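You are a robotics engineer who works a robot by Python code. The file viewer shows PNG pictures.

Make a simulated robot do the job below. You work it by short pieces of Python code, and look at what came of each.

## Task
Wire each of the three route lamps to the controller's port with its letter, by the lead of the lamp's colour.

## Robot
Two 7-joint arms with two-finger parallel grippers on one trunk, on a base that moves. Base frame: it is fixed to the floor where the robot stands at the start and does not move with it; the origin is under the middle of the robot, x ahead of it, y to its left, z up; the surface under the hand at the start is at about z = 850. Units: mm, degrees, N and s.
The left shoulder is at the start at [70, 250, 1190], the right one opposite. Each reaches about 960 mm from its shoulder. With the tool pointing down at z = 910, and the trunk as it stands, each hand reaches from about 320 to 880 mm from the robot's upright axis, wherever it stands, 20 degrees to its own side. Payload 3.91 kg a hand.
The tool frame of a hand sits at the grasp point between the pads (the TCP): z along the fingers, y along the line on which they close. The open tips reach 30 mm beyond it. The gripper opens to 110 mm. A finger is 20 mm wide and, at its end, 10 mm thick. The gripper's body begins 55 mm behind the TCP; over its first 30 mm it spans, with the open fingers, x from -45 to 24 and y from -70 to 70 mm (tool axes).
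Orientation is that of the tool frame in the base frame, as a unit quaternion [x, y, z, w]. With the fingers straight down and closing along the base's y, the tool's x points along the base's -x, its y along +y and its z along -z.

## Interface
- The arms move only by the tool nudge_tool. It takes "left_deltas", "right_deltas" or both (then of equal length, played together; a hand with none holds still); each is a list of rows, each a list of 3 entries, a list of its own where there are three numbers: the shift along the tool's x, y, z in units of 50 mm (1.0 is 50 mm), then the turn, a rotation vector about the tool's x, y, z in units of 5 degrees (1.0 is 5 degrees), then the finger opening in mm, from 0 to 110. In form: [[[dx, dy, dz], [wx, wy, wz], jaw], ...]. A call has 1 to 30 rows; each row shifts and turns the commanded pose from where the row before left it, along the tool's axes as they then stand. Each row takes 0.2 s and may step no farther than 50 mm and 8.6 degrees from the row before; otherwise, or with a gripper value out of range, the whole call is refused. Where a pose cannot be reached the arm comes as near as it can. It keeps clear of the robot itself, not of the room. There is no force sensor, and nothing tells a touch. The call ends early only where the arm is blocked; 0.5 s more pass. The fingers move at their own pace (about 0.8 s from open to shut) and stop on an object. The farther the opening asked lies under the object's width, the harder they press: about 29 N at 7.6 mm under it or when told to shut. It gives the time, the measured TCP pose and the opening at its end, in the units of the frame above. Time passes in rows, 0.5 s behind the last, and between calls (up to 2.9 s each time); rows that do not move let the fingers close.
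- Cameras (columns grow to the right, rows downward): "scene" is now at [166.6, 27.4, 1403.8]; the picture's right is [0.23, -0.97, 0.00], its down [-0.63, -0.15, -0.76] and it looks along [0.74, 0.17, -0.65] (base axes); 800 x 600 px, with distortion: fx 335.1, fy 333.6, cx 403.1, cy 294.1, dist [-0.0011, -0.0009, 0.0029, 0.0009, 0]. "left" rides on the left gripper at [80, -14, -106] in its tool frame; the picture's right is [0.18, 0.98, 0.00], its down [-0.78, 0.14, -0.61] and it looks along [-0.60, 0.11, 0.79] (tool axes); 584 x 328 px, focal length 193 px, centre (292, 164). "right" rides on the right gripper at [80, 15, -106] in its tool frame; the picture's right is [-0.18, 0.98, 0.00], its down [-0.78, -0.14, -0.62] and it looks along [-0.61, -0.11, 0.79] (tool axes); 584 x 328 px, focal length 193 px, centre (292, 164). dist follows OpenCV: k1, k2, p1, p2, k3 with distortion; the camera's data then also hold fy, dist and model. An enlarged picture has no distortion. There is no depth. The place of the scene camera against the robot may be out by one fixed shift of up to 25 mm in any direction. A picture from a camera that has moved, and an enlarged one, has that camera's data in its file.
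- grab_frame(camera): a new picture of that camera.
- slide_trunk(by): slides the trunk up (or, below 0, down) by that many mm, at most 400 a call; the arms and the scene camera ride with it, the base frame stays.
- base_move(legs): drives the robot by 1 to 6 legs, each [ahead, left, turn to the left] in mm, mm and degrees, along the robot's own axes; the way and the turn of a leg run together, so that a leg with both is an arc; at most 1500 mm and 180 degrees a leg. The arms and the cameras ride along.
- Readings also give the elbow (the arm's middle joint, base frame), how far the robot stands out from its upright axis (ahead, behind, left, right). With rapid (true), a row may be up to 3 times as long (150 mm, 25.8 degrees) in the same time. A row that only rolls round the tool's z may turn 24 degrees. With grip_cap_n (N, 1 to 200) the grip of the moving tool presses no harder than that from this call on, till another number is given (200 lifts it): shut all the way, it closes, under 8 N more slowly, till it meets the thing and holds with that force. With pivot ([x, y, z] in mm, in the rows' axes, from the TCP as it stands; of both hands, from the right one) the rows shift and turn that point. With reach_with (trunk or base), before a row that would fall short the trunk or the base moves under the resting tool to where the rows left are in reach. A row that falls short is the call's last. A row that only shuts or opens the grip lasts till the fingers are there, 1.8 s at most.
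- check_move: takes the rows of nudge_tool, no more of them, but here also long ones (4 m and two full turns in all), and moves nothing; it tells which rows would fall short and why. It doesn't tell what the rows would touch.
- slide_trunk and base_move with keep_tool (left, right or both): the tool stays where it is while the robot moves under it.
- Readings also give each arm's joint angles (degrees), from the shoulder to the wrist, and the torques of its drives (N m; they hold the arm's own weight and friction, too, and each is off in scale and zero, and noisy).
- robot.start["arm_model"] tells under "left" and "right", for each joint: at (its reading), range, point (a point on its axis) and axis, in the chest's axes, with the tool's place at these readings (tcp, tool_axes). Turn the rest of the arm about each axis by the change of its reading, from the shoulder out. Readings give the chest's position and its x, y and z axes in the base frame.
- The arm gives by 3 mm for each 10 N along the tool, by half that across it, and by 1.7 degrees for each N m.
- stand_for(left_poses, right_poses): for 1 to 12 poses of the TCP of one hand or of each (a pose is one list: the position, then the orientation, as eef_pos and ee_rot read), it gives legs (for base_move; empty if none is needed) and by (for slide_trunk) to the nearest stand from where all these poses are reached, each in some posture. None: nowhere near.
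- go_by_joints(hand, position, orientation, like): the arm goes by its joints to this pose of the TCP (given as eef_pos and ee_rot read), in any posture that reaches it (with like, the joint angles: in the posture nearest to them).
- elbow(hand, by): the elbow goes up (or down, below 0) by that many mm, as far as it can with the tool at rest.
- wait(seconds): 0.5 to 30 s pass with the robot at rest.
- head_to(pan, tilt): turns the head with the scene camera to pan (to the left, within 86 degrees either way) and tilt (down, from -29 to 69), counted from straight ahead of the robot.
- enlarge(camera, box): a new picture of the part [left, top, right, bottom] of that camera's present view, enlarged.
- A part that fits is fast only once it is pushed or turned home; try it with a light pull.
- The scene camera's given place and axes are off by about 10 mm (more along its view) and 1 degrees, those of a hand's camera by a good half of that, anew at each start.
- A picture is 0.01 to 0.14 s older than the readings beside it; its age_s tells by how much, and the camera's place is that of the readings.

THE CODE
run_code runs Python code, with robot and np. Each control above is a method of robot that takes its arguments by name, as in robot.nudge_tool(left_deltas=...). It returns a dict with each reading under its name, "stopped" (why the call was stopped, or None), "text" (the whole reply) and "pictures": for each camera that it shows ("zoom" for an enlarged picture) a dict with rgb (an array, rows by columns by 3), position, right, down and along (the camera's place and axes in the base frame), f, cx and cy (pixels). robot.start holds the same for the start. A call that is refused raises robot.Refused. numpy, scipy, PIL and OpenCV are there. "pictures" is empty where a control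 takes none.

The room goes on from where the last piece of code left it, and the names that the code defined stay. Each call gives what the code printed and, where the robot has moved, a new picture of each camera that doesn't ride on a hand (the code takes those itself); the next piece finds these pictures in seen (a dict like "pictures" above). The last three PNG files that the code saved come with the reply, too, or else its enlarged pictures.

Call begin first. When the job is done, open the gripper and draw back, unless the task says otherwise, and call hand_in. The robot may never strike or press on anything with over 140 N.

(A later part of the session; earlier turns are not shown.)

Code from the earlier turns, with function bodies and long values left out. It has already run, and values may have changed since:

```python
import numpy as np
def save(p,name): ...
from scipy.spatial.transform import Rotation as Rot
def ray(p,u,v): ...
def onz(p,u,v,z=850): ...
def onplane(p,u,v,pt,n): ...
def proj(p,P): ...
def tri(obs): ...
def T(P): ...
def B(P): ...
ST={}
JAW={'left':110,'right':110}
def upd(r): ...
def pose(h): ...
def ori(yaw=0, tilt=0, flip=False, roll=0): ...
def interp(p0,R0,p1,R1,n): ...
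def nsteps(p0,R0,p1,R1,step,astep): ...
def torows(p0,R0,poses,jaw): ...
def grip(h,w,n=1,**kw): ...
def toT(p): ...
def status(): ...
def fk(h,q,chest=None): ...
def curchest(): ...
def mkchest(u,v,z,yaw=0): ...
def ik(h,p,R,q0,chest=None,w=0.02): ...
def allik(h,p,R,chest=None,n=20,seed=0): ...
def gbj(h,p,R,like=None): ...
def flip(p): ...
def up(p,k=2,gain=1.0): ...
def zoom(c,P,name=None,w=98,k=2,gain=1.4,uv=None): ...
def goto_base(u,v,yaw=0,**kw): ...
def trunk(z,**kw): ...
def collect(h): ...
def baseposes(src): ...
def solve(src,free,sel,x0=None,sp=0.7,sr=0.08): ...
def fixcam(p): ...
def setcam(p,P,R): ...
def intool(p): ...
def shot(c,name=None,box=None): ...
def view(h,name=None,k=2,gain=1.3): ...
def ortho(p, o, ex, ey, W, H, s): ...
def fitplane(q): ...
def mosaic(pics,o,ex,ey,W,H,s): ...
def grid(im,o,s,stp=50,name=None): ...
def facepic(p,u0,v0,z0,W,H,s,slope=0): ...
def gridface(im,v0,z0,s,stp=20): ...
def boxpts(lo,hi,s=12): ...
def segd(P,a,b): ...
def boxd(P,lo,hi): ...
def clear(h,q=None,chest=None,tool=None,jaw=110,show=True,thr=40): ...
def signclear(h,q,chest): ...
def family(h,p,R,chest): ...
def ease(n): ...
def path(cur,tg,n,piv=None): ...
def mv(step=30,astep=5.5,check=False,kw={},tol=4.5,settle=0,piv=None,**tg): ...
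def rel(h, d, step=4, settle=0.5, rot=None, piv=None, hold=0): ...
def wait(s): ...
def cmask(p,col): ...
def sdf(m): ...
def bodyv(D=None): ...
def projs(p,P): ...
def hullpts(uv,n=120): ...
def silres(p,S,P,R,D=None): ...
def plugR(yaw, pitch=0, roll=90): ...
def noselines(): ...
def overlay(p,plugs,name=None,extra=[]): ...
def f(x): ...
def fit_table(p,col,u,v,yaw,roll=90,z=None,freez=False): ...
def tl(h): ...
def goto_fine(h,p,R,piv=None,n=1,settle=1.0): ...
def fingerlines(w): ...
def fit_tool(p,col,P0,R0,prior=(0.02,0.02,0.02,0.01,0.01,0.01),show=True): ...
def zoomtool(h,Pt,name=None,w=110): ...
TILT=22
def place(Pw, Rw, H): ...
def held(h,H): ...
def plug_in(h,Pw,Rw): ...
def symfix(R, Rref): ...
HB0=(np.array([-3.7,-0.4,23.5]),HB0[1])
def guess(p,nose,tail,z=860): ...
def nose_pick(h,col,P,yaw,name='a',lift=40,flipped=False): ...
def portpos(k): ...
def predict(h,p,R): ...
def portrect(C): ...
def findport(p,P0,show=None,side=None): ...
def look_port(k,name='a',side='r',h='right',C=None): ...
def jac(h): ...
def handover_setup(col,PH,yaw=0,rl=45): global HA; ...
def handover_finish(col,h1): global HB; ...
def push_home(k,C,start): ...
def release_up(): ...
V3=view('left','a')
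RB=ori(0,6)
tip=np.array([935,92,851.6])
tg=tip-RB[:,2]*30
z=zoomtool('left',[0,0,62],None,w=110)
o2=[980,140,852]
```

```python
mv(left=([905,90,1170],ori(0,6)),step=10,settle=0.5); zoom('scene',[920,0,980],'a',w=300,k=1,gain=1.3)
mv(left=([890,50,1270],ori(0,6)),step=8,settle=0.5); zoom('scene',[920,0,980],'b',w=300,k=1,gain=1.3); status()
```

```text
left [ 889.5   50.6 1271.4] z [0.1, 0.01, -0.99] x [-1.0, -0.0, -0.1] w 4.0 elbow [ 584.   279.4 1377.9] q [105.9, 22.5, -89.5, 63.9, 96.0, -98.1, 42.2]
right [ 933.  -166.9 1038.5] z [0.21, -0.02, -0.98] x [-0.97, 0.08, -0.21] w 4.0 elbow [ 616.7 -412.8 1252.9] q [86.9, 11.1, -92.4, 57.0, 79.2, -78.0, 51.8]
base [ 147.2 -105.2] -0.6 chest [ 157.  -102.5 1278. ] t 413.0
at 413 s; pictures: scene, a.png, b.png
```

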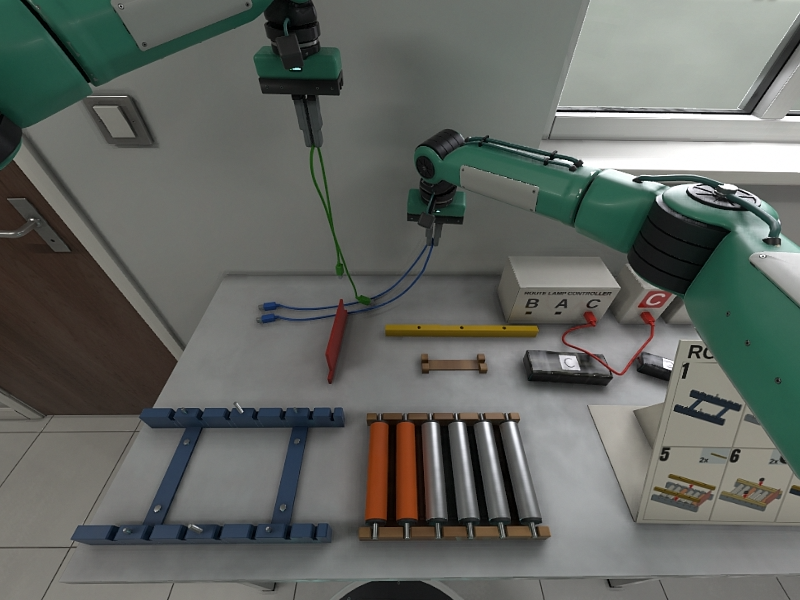

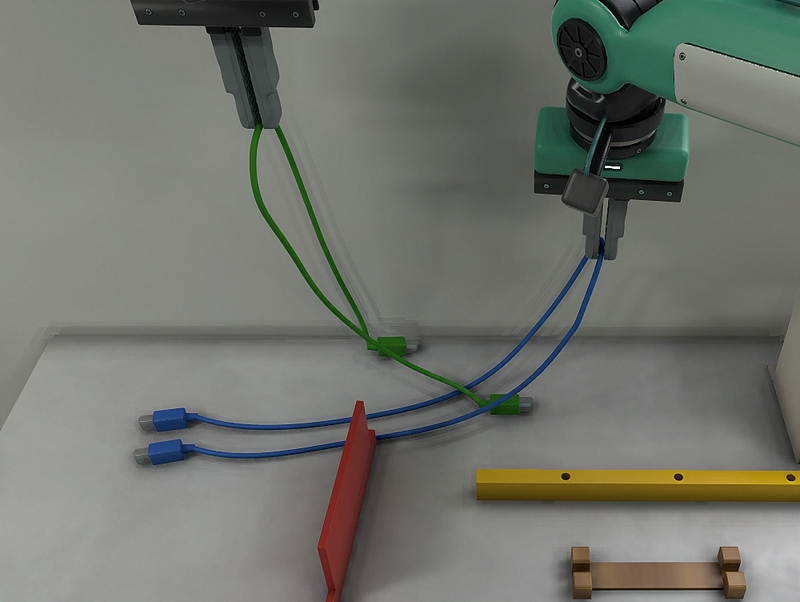

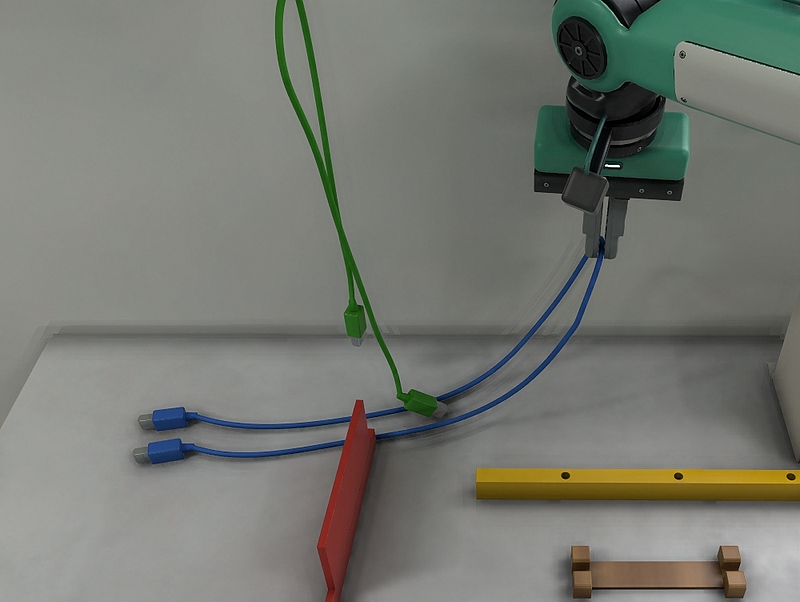

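```python
mv(left=([915,10,1305],ori(0,8)),step=5,settle=0.5)
mv(left=([915,10,1400],ori(0,12)),step=7,settle=2); zoom('scene',[920,0,1000],'a',w=300,k=1,gain=1.3); status(); clear('left',jaw=5); view('left','b');
```

```text
left [ 916.3   11.5 1400.3] z [0.2, 0.0, -0.98] x [-0.98, 0.0, -0.2] w 4.0 elbow [ 583.1  194.4 1447.3] q [115.0, 10.4, -88.0, 43.2, 95.6, -102.3, 33.9]
right [ 933.1 -167.2 1038.5] z [0.21, -0.02, -0.98] x [-0.97, 0.08, -0.21] w 4.0 elbow [ 614.3 -415.1 1256.2] q [86.8, 11.1, -92.5, 57.0, 79.2, -77.9, 51.8]
base [ 147.2 -105.2] -0.6 chest [ 157.7 -104.2 1278.8] t 422.2
left clear {}
at 422 s; pictures: scene, a.png, b.png
```

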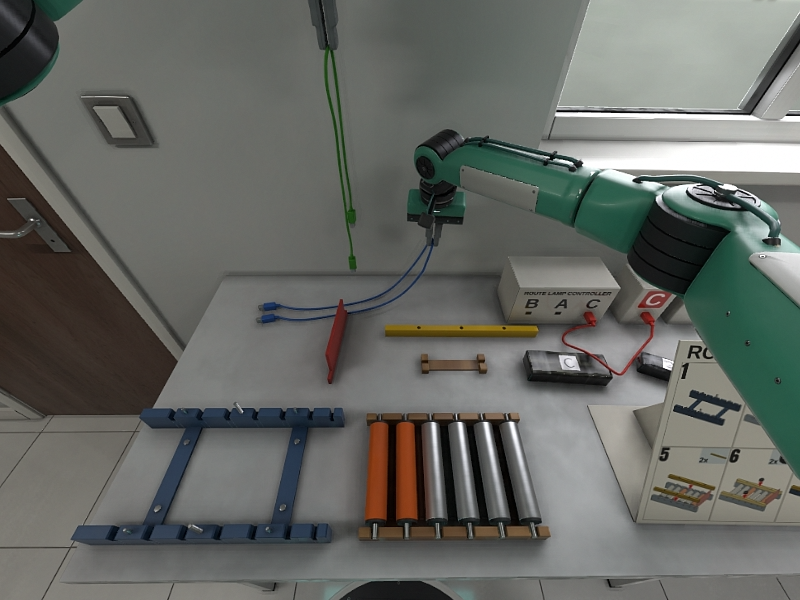

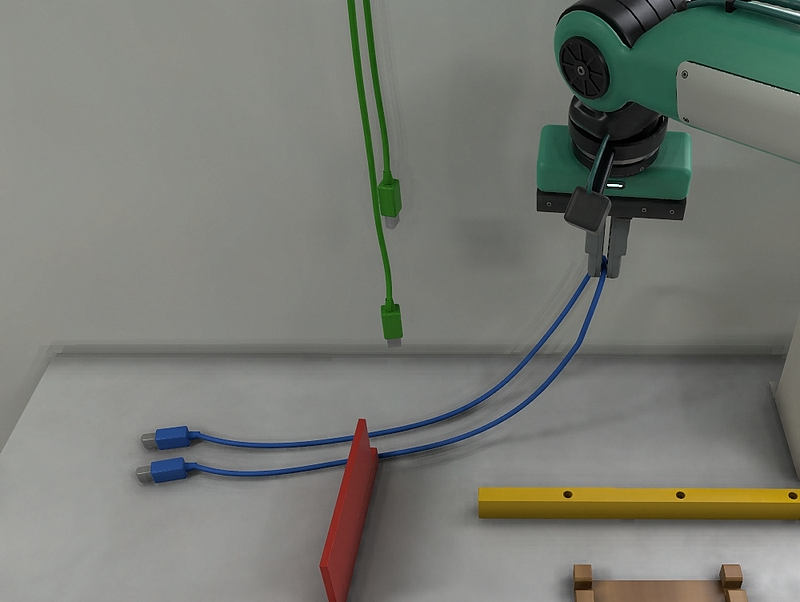

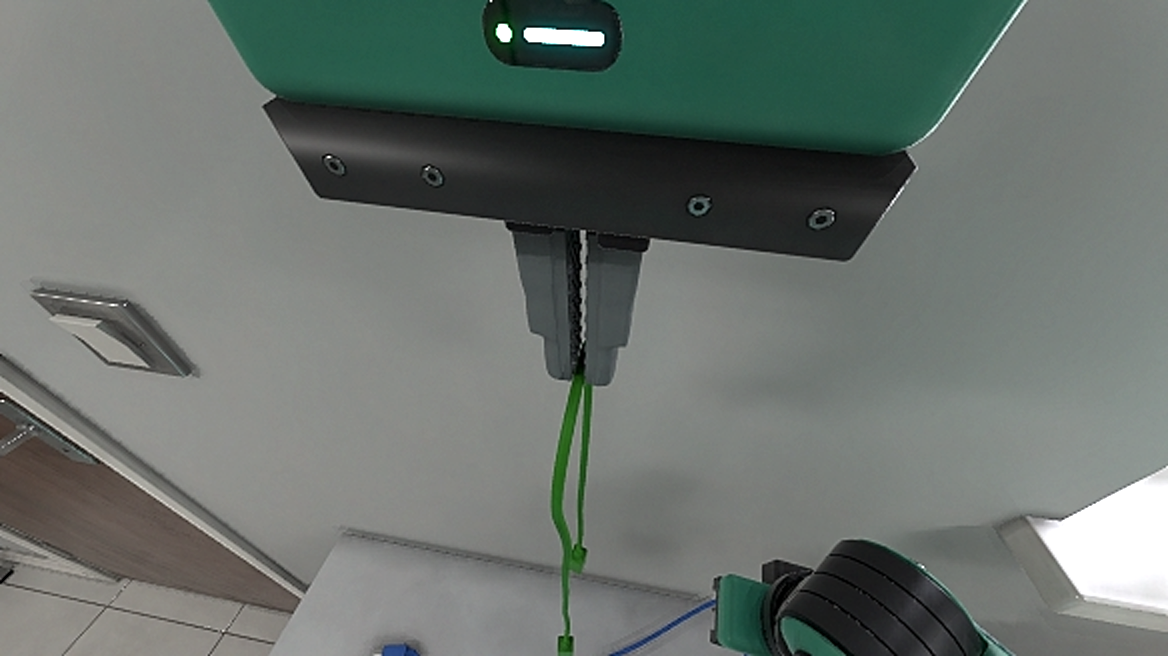

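```python
Sx=shot('scene'); Vl=view('left'); Vr=view('right')
print('G2',tri([(Sx,352,263),(Vl,566,645)]),'G1',tri([(Sx,351,217),(Vl,578,557)]))
mv(right=([940,-205,960],ori(-5,12)),step=10)
mv(right=([945,-228,887],ori(-5,12)),step=8)
grip('right',24,2)
rel('right',[-10,0,50],step=10,settle=0)
mv(right=([800,-260,1150],ori(0,5)),step=25)
mv(left=([850,150,1420],ori(0,8)),step=12)
mv(left=([760,170,1400],ori(0,5)),step=10,settle=2); status()
Sx=shot('scene'); Vl=view('left','a')
```

```text
G2 (array([895.5,   8.1, 999.6]), [1.09, 1.09]) G1 (array([ 945.9,    7.2, 1086.9]), [2.12, 2.12])
left [ 760.4  169.9 1399.5] z [0.08, 0.0, -1.0] x [-1.0, 0.0, -0.08] w 4.0 elbow [ 478.2  396.8 1457.9] q [124.5, 42.2, -95.7, 83.6, 110.4, -106.4, 43.4]
right [ 799.  -260.9 1152.2] z [0.09, 0.0, -1.0] x [-1.0, -0.0, -0.09] w 23.7 elbow [ 562.1 -560.9 1309.3] q [94.0, 33.6, -87.0, 91.0, 89.2, -92.5, 57.1]
base [ 147.2 -105.2] -0.6 chest [ 156.2 -102.8 1282.7] t 440.5
at 441 s; pictures: scene, a.png
```

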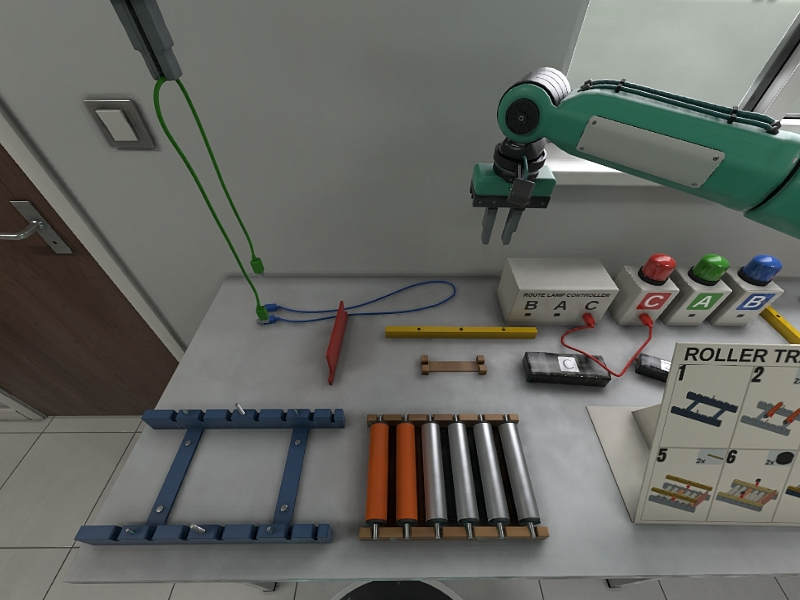

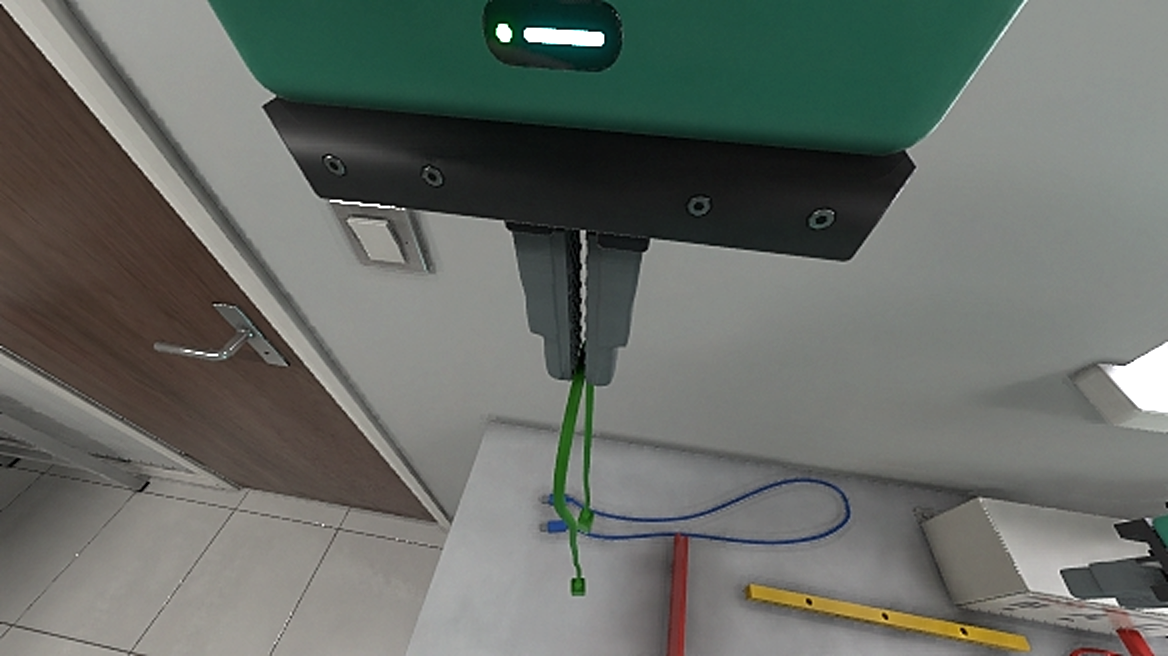

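```python
mv(left=([748,125,1290],ori(0,3)),step=10,settle=1.5)
mv(left=([748,160,1235],ori(0,3)),step=8)
mv(left=([745,190,1185],ori(0,3)),step=8,settle=0.5); zoom('scene',[750,180,900],'a',w=260,k=1,gain=1.3)
mv(left=([745,260,1090],ori(0,3)),step=10,settle=0.5); zoom('scene',[750,180,900],'b',w=260,k=1,gain=1.3)
```

```text
at 454 s; pictures: scene, a.png, b.png
```

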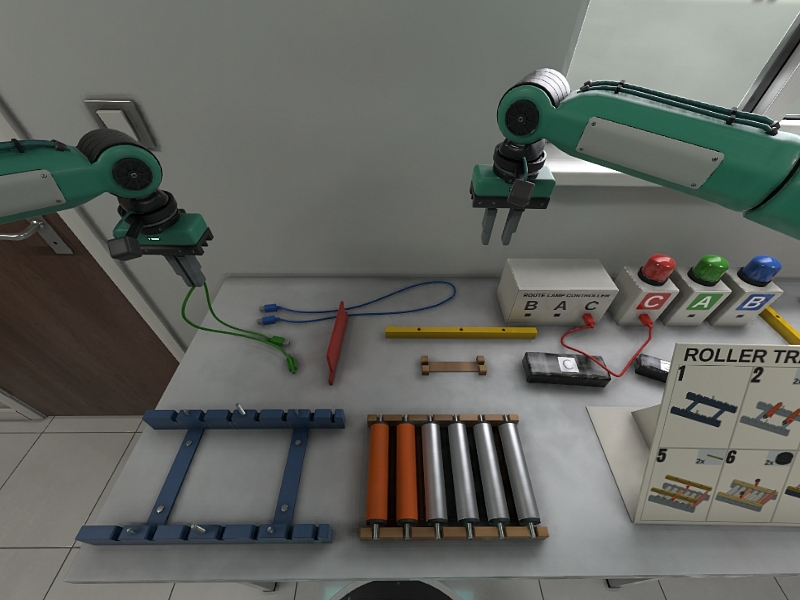

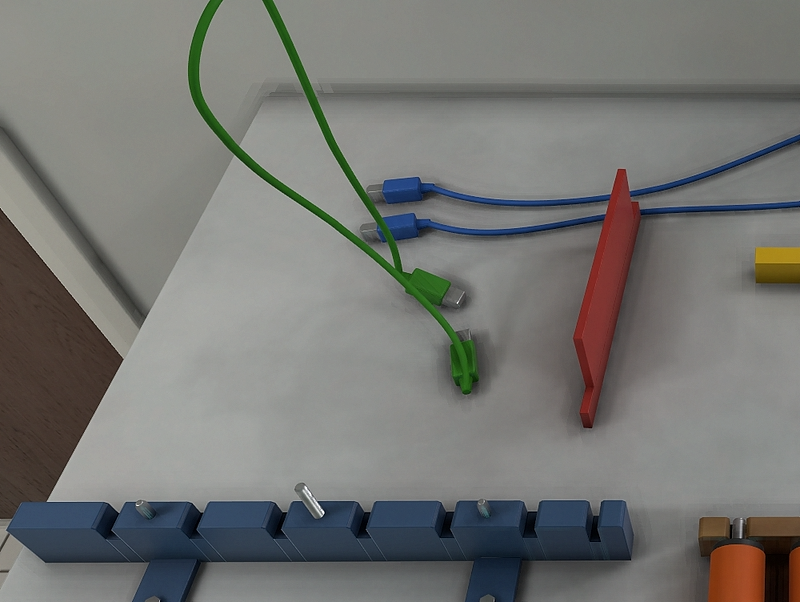

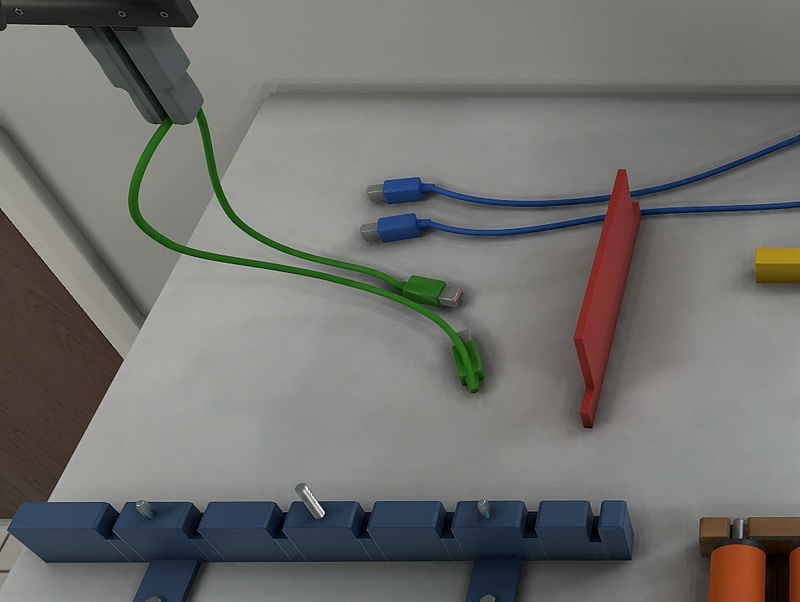

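```python
mv(left=([715,455,1080],ori(0,3)),step=10,settle=0.5); zoom('scene',[750,220,900],'a',w=260,k=1,gain=1.3); status()
```

```text
left [ 713.2  454.7 1080.8] z [0.05, -0.0, -1.0] x [-1.0, -0.0, -0.05] w 4.0 elbow [ 336.5  529.  1304.3] q [100.0, 76.3, -104.4, 91.3, 91.4, -82.1, 15.0]
right [ 797.3 -261.7 1151.5] z [0.09, -0.0, -1.0] x [-1.0, -0.0, -0.09] w 23.7 elbow [ 562.1 -561.2 1311. ] q [93.7, 33.6, -87.1, 91.0, 88.9, -92.1, 57.0]
base [ 147.2 -105.2] -0.6 chest [ 155.9 -102.6 1287.2] t 459.7
at 460 s; pictures: scene, a.png
```

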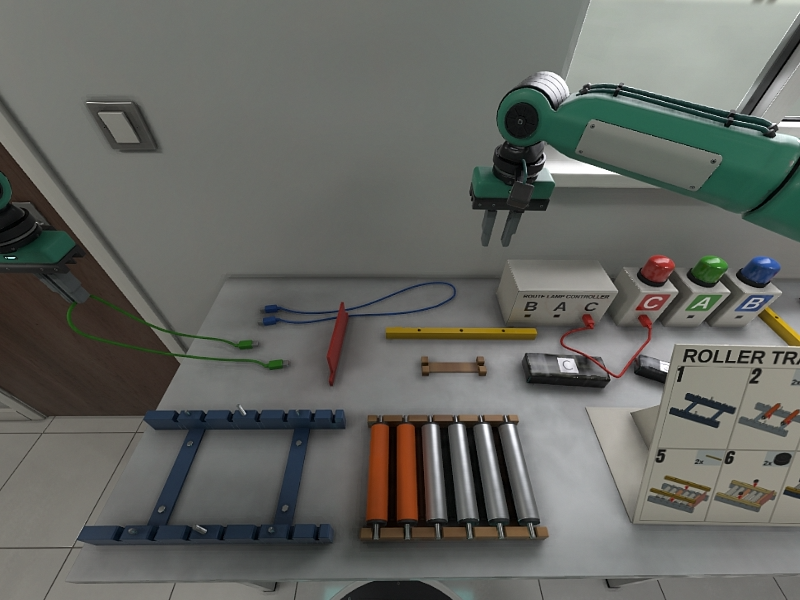

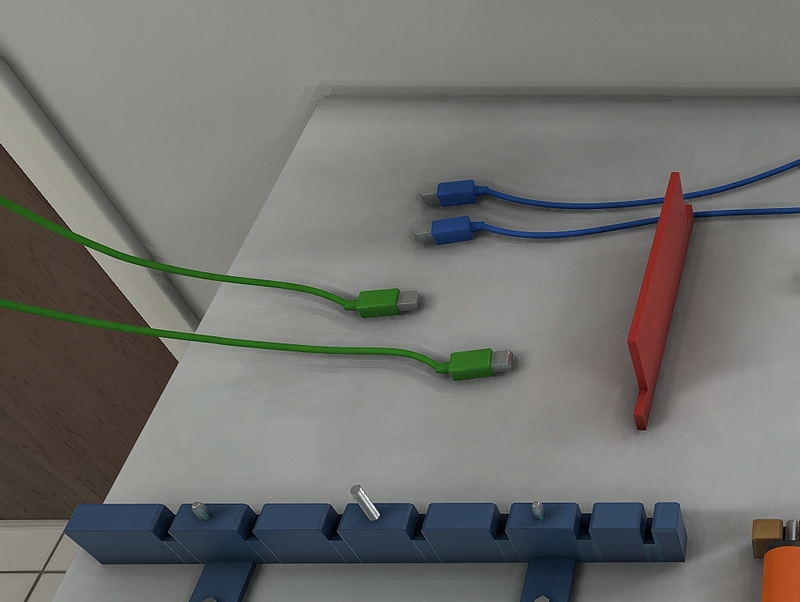

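```python
Sx=shot('scene'); print(onz(Sx,246,345,857),onz(Sx,276,364,857))
mv(right=([760,-200,1130],ori(-30,10)),step=25)
goto_base(140,50,keep_tool='left'); status()
RGp=ori(-90,TILT)
for p in([720,165,885],[780,240,885]):
    q,e=ik('right',np.array(p,float),RGp,ST['right_joint angles']); print(q,round(e,1),clear('right',q,show=False,jaw=28))
```

```text
[782. 259. 857.] [729.9 175.6 857. ]
left [ 714.1  455.9 1079.7] z [0.05, 0.0, -1.0] x [-1.0, 0.0, -0.05] w 4.0 elbow [ 391.3  658.1 1304.9] q [99.5, 65.5, -103.1, 103.1, 90.9, -82.2, 37.1]
right [ 756.2  -36.1 1129.2] z [0.15, -0.09, -0.98] x [-0.86, 0.48, -0.18] w 23.7 elbow [ 573.7 -362.2 1304.2] q [94.1, 27.7, -89.6, 97.7, 83.7, -93.3, 99.0]
base [143.7  54.1] 0.0 chest [ 147.9   54.9 1278.7] t 466.0
[  72.7  -11.8 -100.4   55.8   72.2  -95.9  161.3] 0.0 {}
[ 69.1 -23.  -90.   33.4  60.8 -93.6 148.8] 35.0 {}
at 466 s; pictures: scene
```

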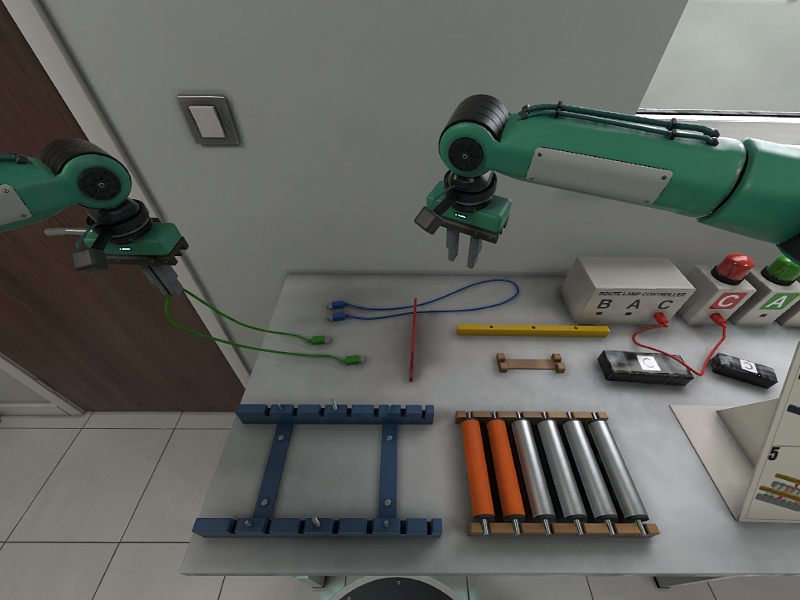

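```python
JAW['right']=30
mv(right=([725,120,1080],ori(-65,15)),step=25)
mv(right=([722,160,950],ori(-80,15)),step=15,settle=1); status(); clear('right',jaw=30)
Vr=view('right','a')
z=zoom('right',[722,168,857],None,w=110)
fit_table(z,'green',722,168,-88,roll=90,freez=True); P,Rp,yaw=fit_table(z,'green',722,168,-88,roll=0,freez=True); overlay(z,[(P,Rp)],'b');
```

```text
left [ 713.7  456.4 1079.5] z [0.05, -0.0, -1.0] x [-1.0, 0.0, -0.05] w 4.0 elbow [ 393.   658.4 1306.2] q [99.5, 65.4, -103.1, 103.2, 90.8, -82.2, 37.2]
right [721.4 161.5 950. ] z [0.04, -0.26, -0.97] x [-0.17, 0.95, -0.26] w 29.8 elbow [ 602.5 -140.2 1204.2] q [79.5, -5.0, -97.9, 69.6, 76.4, -93.7, 156.5]
base [143.7  54. ] 0.0 chest [ 147.5   56.3 1279.8] t 471.1
right clear {}
fit [713.56, 175.86, 871.68, -80.15] res 0.039
fit [714.21, 162.87, 852.89, -80.21] res 0.065
at 471 s; pictures: scene, a.png, b.png
```

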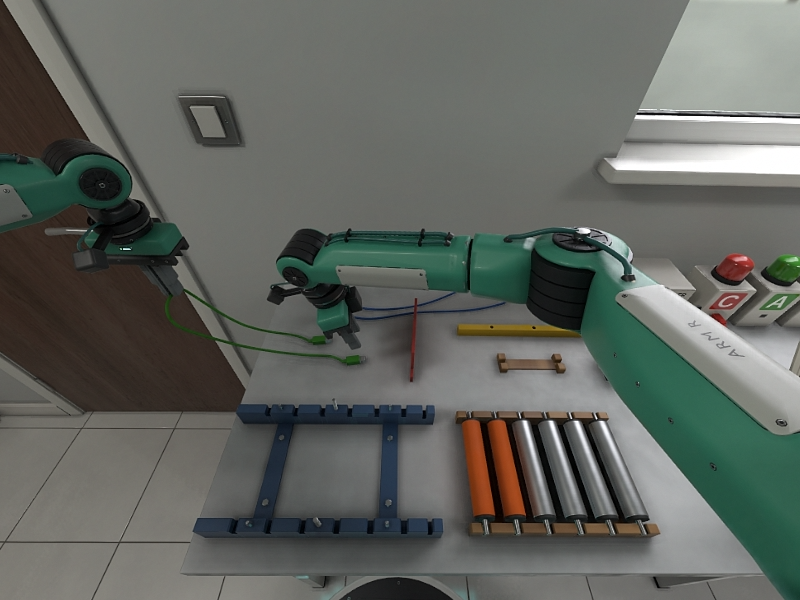

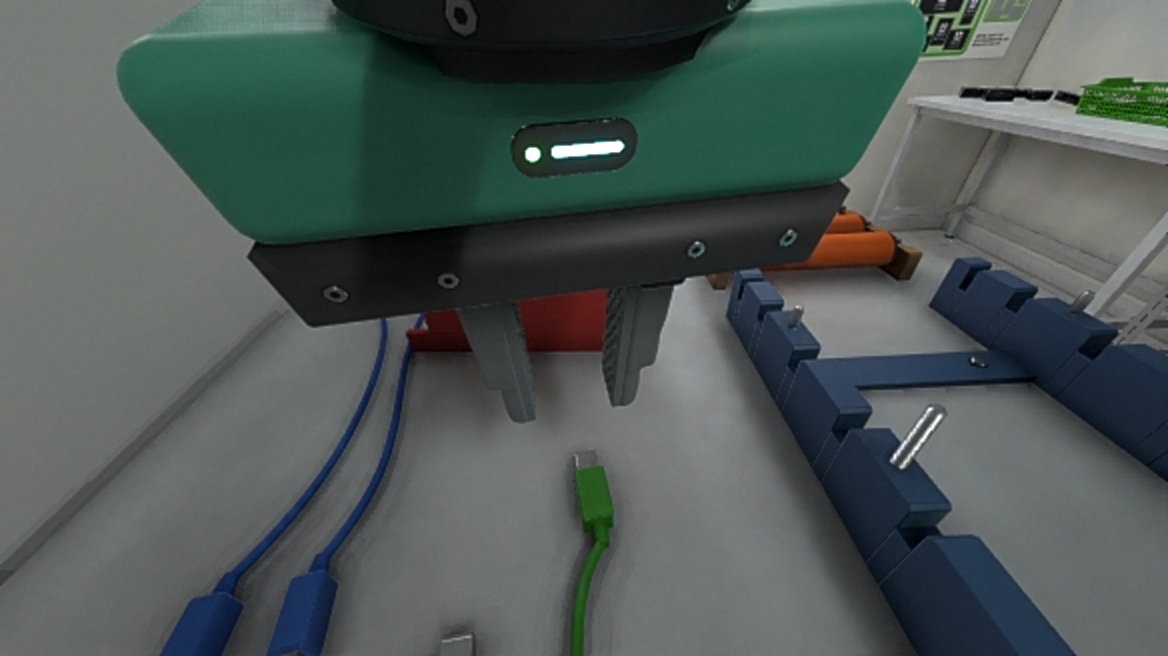

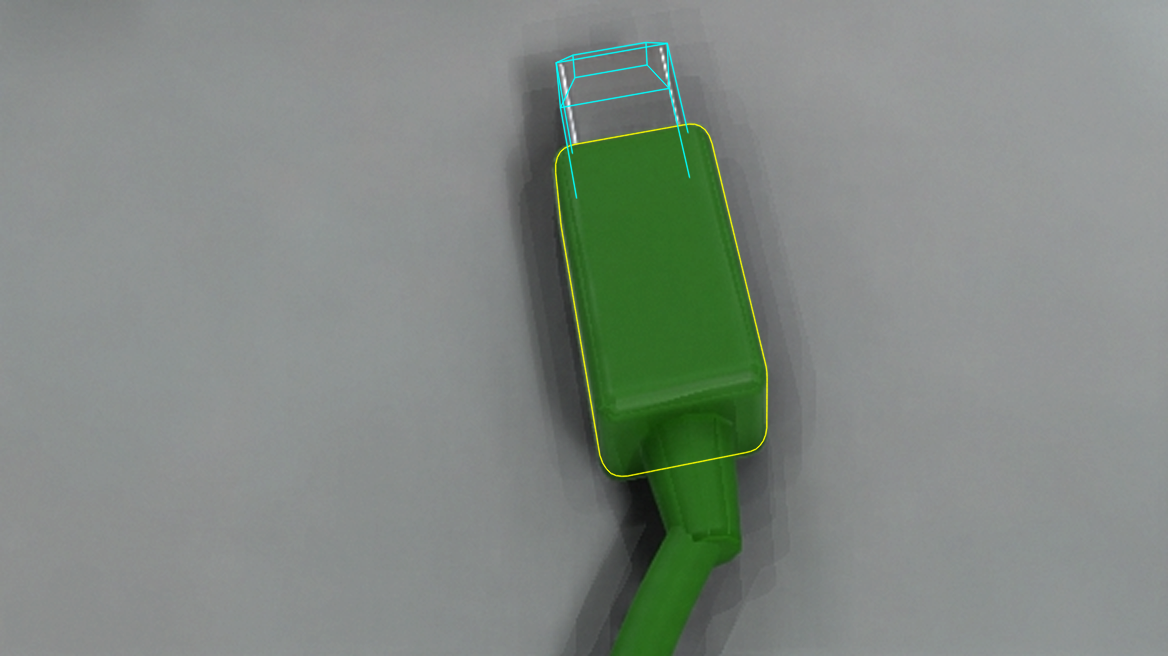

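```python
HF0=(np.array([-1.6,-0.3,28.2]),HB0[1])
mv(left=([735,420,1050],ori(0,3)),step=10,settle=1)
z=zoom('right',P,None,w=110); P,Rp,yaw=fit_table(z,'green',P[0],P[1],yaw,roll=0)
def flat_pick_setup(h,col,P,yaw):
    tg,R=place(P,plugR(yaw,0,0),HF0)
    mv(**{h:(tg+[0,0,30],R)},step=12,settle=0.5)
    goto_fine(h,tg+[0,0,12],R)
    z=zoomtool(h,R.T@(P-tg-[0,0,12])+[-6,0,2]); fit_table(z,col,P[0],P[1],yaw,roll=0,freez=True); P2,Rp2,y2=fit_table(z,col,P[0],P[1],yaw,roll=0)
    tp,tR=z['tool']; overlay(z,[(P2,Rp2)],'a',[np.array(l)@tR.T+tp for l in fingerlines(ST[h+'_width'])])
    tg2,R2=place(P2,plugR(y2,0,0),HF0); d=tg2-tp; print('to go',d); assert np.linalg.norm(d-[0,0,-12])<5
    return d,np.degrees(Rot.from_matrix(R2@tR.T).as_rotvec())
def flat_pick_finish(h,col,d,rv,lift=40):
    rel(h,d,rot=rv,settle=0.7); print(tl(h)[0],ST[h+'_joint torques'])
    z=zoomtool(h,HF0[0]+[-6,0,2]); h2=fit_tool(z,col,*HF0)
    grip(h,21); w=grip(h,0,2); print('width',w)
    rel(h,[0,0,lift],step=8,settle=0.8)
    z=zoomtool(h,HF0[0]+[-8,0,3]); h3=fit_tool(z,col,*HF0)
    H=(np.array([h3[0][0],-0.3,h3[0][2]]),HF0[1]); overlay(intool(z),[H],'b'); return H
d,rv=flat_pick_setup('right','green',P,yaw); status()
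```

```text
fit [714.16, 164.99, 856.2, -80.86] res 0.143
at [712.3 177.3 892.3] err [-0.3  0.4 -1.4] [-0.27, 0.06, -0.39]
fit [714.89, 163.35, 855.0, -80.31] res 0.071
fit [714.77, 164.61, 856.03, -80.69] res 0.099
to go [  0.8  -0.8 -10.7]
left [ 735.4  420.6 1049.7] z [0.05, -0.0, -1.0] x [-1.0, 0.0, -0.05] w 4.0 elbow [ 430.2  641.2 1299.2] q [95.6, 59.6, -103.3, 100.6, 89.1, -78.8, 40.8]
right [711.5 176.2 892.2] z [0.06, -0.38, -0.93] x [-0.14, 0.91, -0.38] w 29.8 elbow [ 585.8  -91.6 1178.4] q [74.8, -12.2, -103.5, 59.6, 73.0, -94.2, 157.1]
base [143.7  54. ] 0.0 chest [ 146.7   56.2 1283.1] t 477.4
at 477 s; pictures: scene, a.png
```

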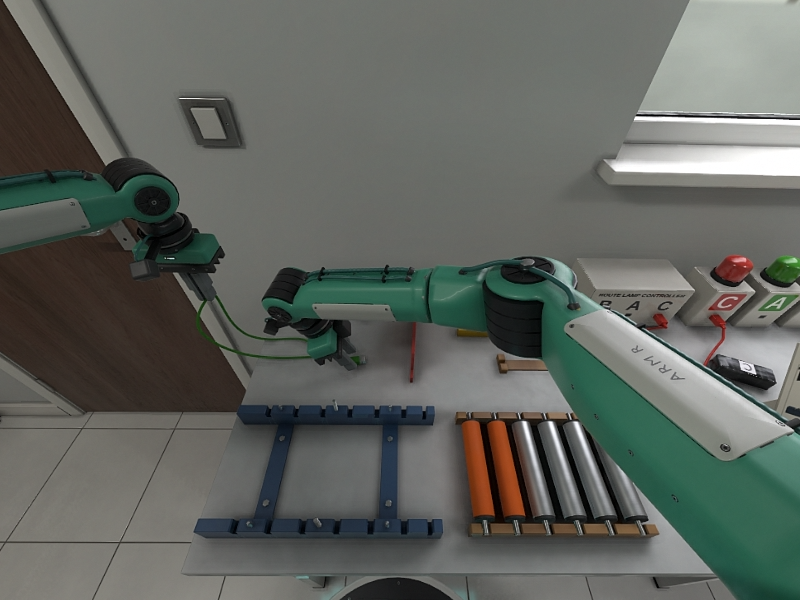

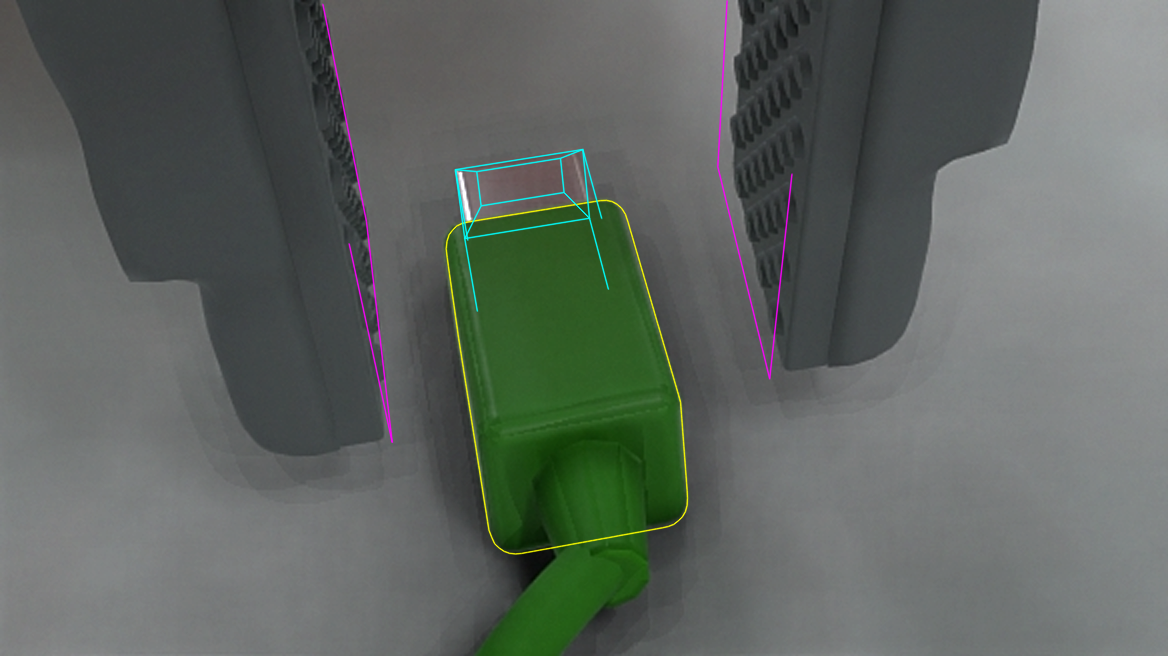

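```python
HB=flat_pick_finish('right','green',d,rv); print(HB[0])
mv(right=([735,150,1020],ori(-75,TILT)),step=15)
mv(right=([750,70,1080],ori(-60,TILT)),step=15,settle=0.5); status()
```

```text
[712.9 176.  882.4] [23.84, -2.06, 6.51, 1.12, -0.03, -0.29, -0.01]
in tool [-1.62, -0.13, 28.34] drot [0.5, 0.1, -0.3] res 0.069
width 15.0
in tool [-1.8, -0.5, 28.26] drot [1.0, 1.2, -0.2] res 0.127
[-1.8 -0.3 28.3]
left [ 735.3  420.5 1049.8] z [0.05, -0.0, -1.0] x [-1.0, 0.0, -0.05] w 4.0 elbow [ 429.8  638.9 1298.9] q [95.9, 59.7, -103.2, 100.6, 89.3, -79.0, 40.7]
right [ 749.6   71.  1079.6] z [0.19, -0.32, -0.93] x [-0.46, 0.8, -0.38] w 15.0 elbow [ 611.9 -226.9 1296.1] q [92.5, 7.3, -96.4, 85.4, 77.8, -100.2, 137.7]
base [143.7  54. ] 0.0 chest [ 148.1   56.1 1279. ] t 486.9
at 487 s; pictures: scene, b.png
```

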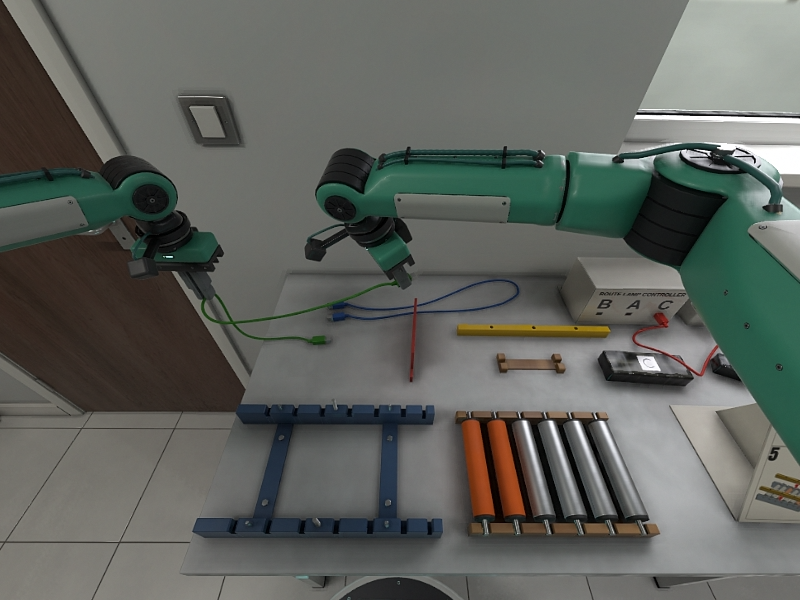

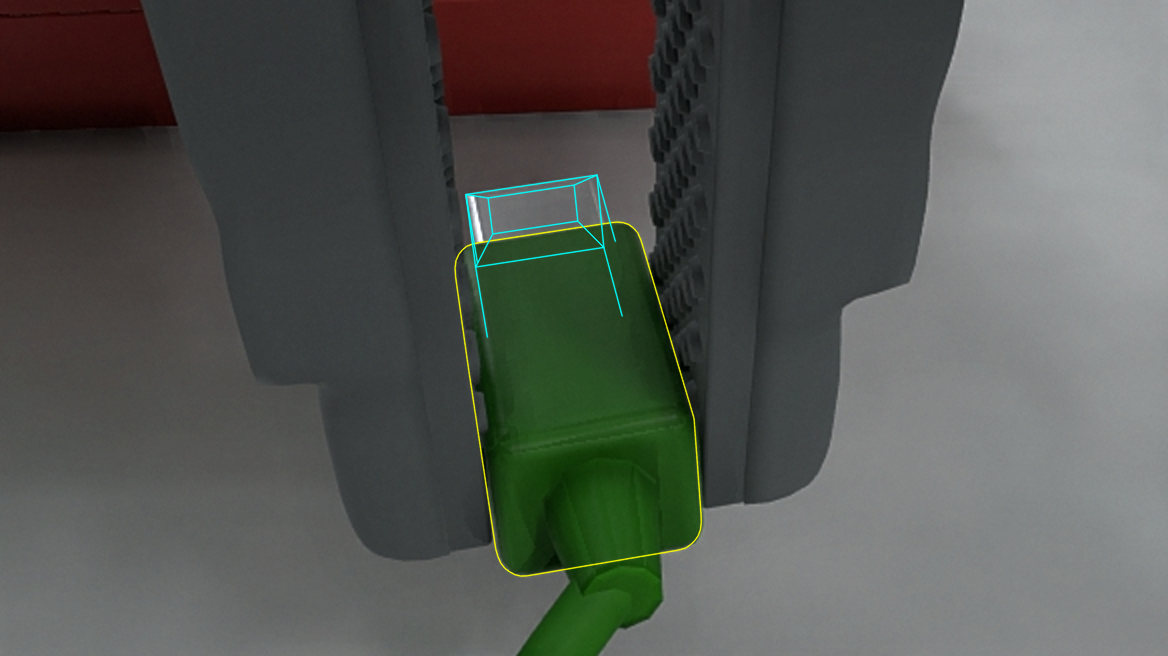

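```python
mv(right=([715,90,1030],ori(-25,TILT)),left=([735,375,980],ori(0,3)),step=10)
mv(right=([700,70,1010],ori(0,TILT)),left=([730,350,892],ori(0,3)),step=10,settle=0.5); zoom('scene',[750,220,900],'a',w=260,k=1,gain=1.3)
grip('left',30,2)
rel('left',[0,0,70],step=10,settle=0)
mv(left=([770,290,990],ori(-70,10)),step=20,settle=1); status(); Vl=view('left','b')
```

```text
left [769.2 289.9 988.6] z [0.05, -0.16, -0.98] x [-0.34, 0.92, -0.17] w 30.1 elbow [ 502.3  577.5 1267.7] q [88.8, 45.8, -103.0, 94.5, 92.0, -67.0, -22.2]
right [ 697.4   68.3 1010.5] z [0.37, -0.01, -0.93] x [-0.93, 0.0, -0.37] w 15.0 elbow [ 601.  -287.1 1278.6] q [91.0, 16.5, -104.4, 106.2, 64.3, -77.4, 95.3]
base [143.7  54. ] 0.0 chest [ 147.2   54.2 1276.6] t 498.7
at 499 s; pictures: scene, a.png, b.png
```

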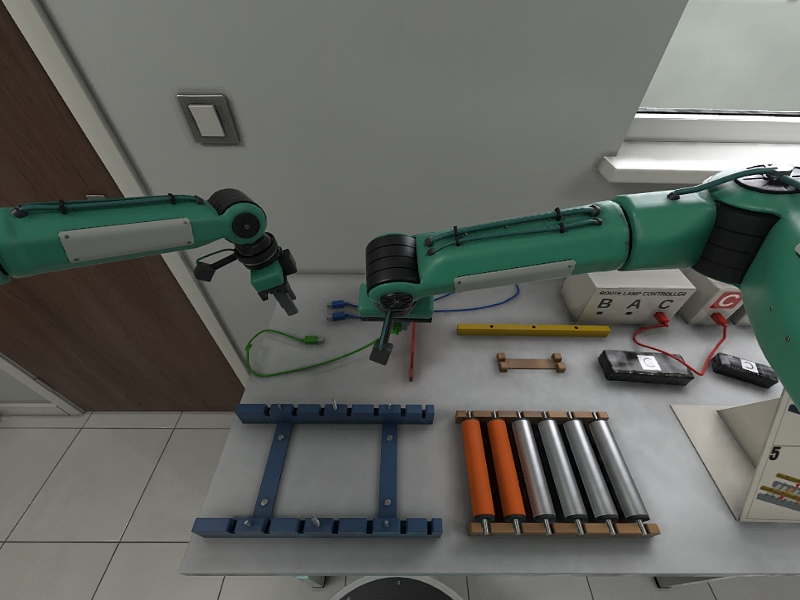

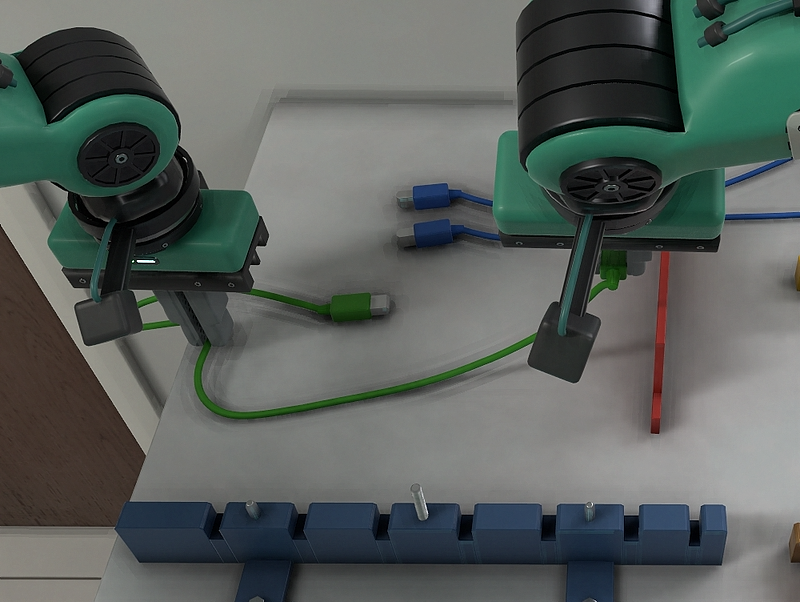

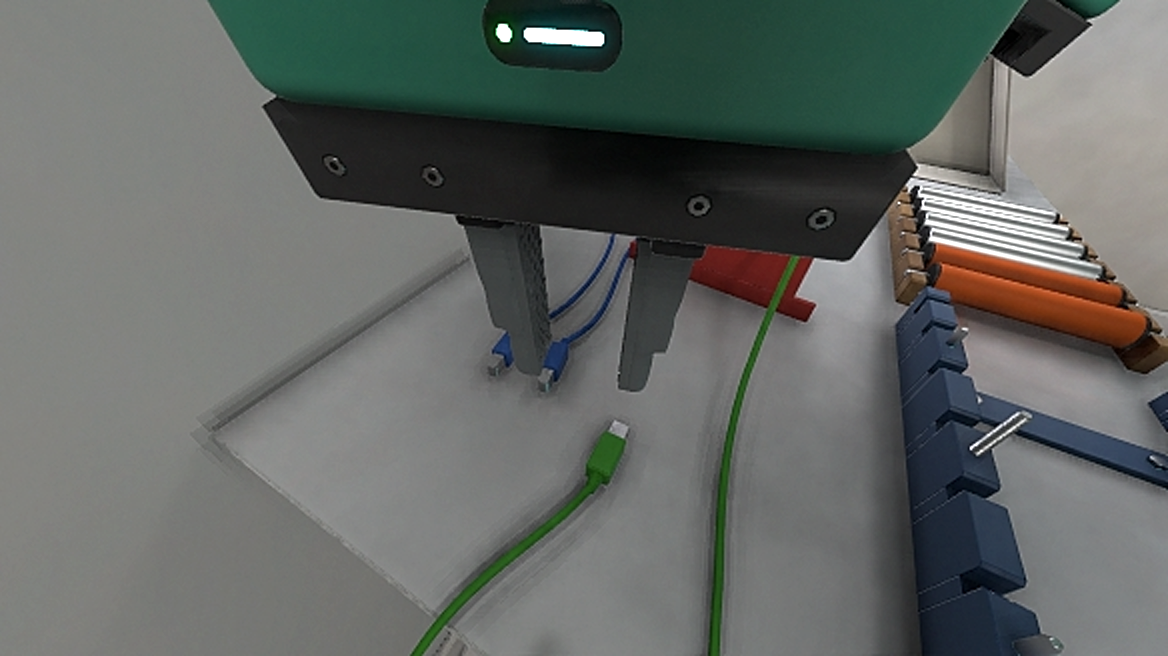

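```python
g=guess(Vl,(614,436),(599,472),861); print(g)
z=zoom('left',[g[0],g[1],857],None,w=110)
fit_table(z,'green',*g,roll=90,freez=True); fit_table(z,'green',*g,roll=0,freez=True)
P,Rp,yaw=fit_table(z,'green',*g,roll=0); overlay(z,[(P,Rp)],'b')
HF0=(np.array([-1.6,-0.2,28.2]),HB0[1])
d,rv=flat_pick_setup('left','green',P,yaw); status()
```

```text
(np.float64(762.383919995598), np.float64(262.4808059776293), np.float64(-82.41695339504292))
fit [759.16, 274.37, 874.8, -86.32] res 0.053
fit [763.23, 261.77, 855.02, -86.02] res 0.038
fit [762.98, 262.46, 856.28, -85.79] res 0.063
at [762.1 275.  895.2] err [-0.2  0.5  1.3] [-0.21, -0.15, -0.06]
fit [763.6, 260.97, 855.81, -85.77] res 0.116
fit [763.5, 261.68, 856.32, -85.4] res 0.124
to go [  0.6  -1.3 -13.3]
left [761.4 274.4 895.1] z [0.03, -0.38, -0.93] x [-0.07, 0.92, -0.38] w 30.1 elbow [ 494.5  577.7 1205.9] q [75.7, 45.7, -99.7, 88.6, 97.3, -53.9, -48.8]
right [ 697.5   68.4 1010.5] z [0.37, -0.01, -0.93] x [-0.93, 0.0, -0.37] w 15.0 elbow [ 601.  -287.1 1278.6] q [90.9, 16.5, -104.5, 106.1, 64.2, -77.3, 95.4]
base [143.7  54. ] 0.0 chest [ 149.1   54.6 1278.9] t 503.0
at 503 s; pictures: scene, b.png, a.png
```

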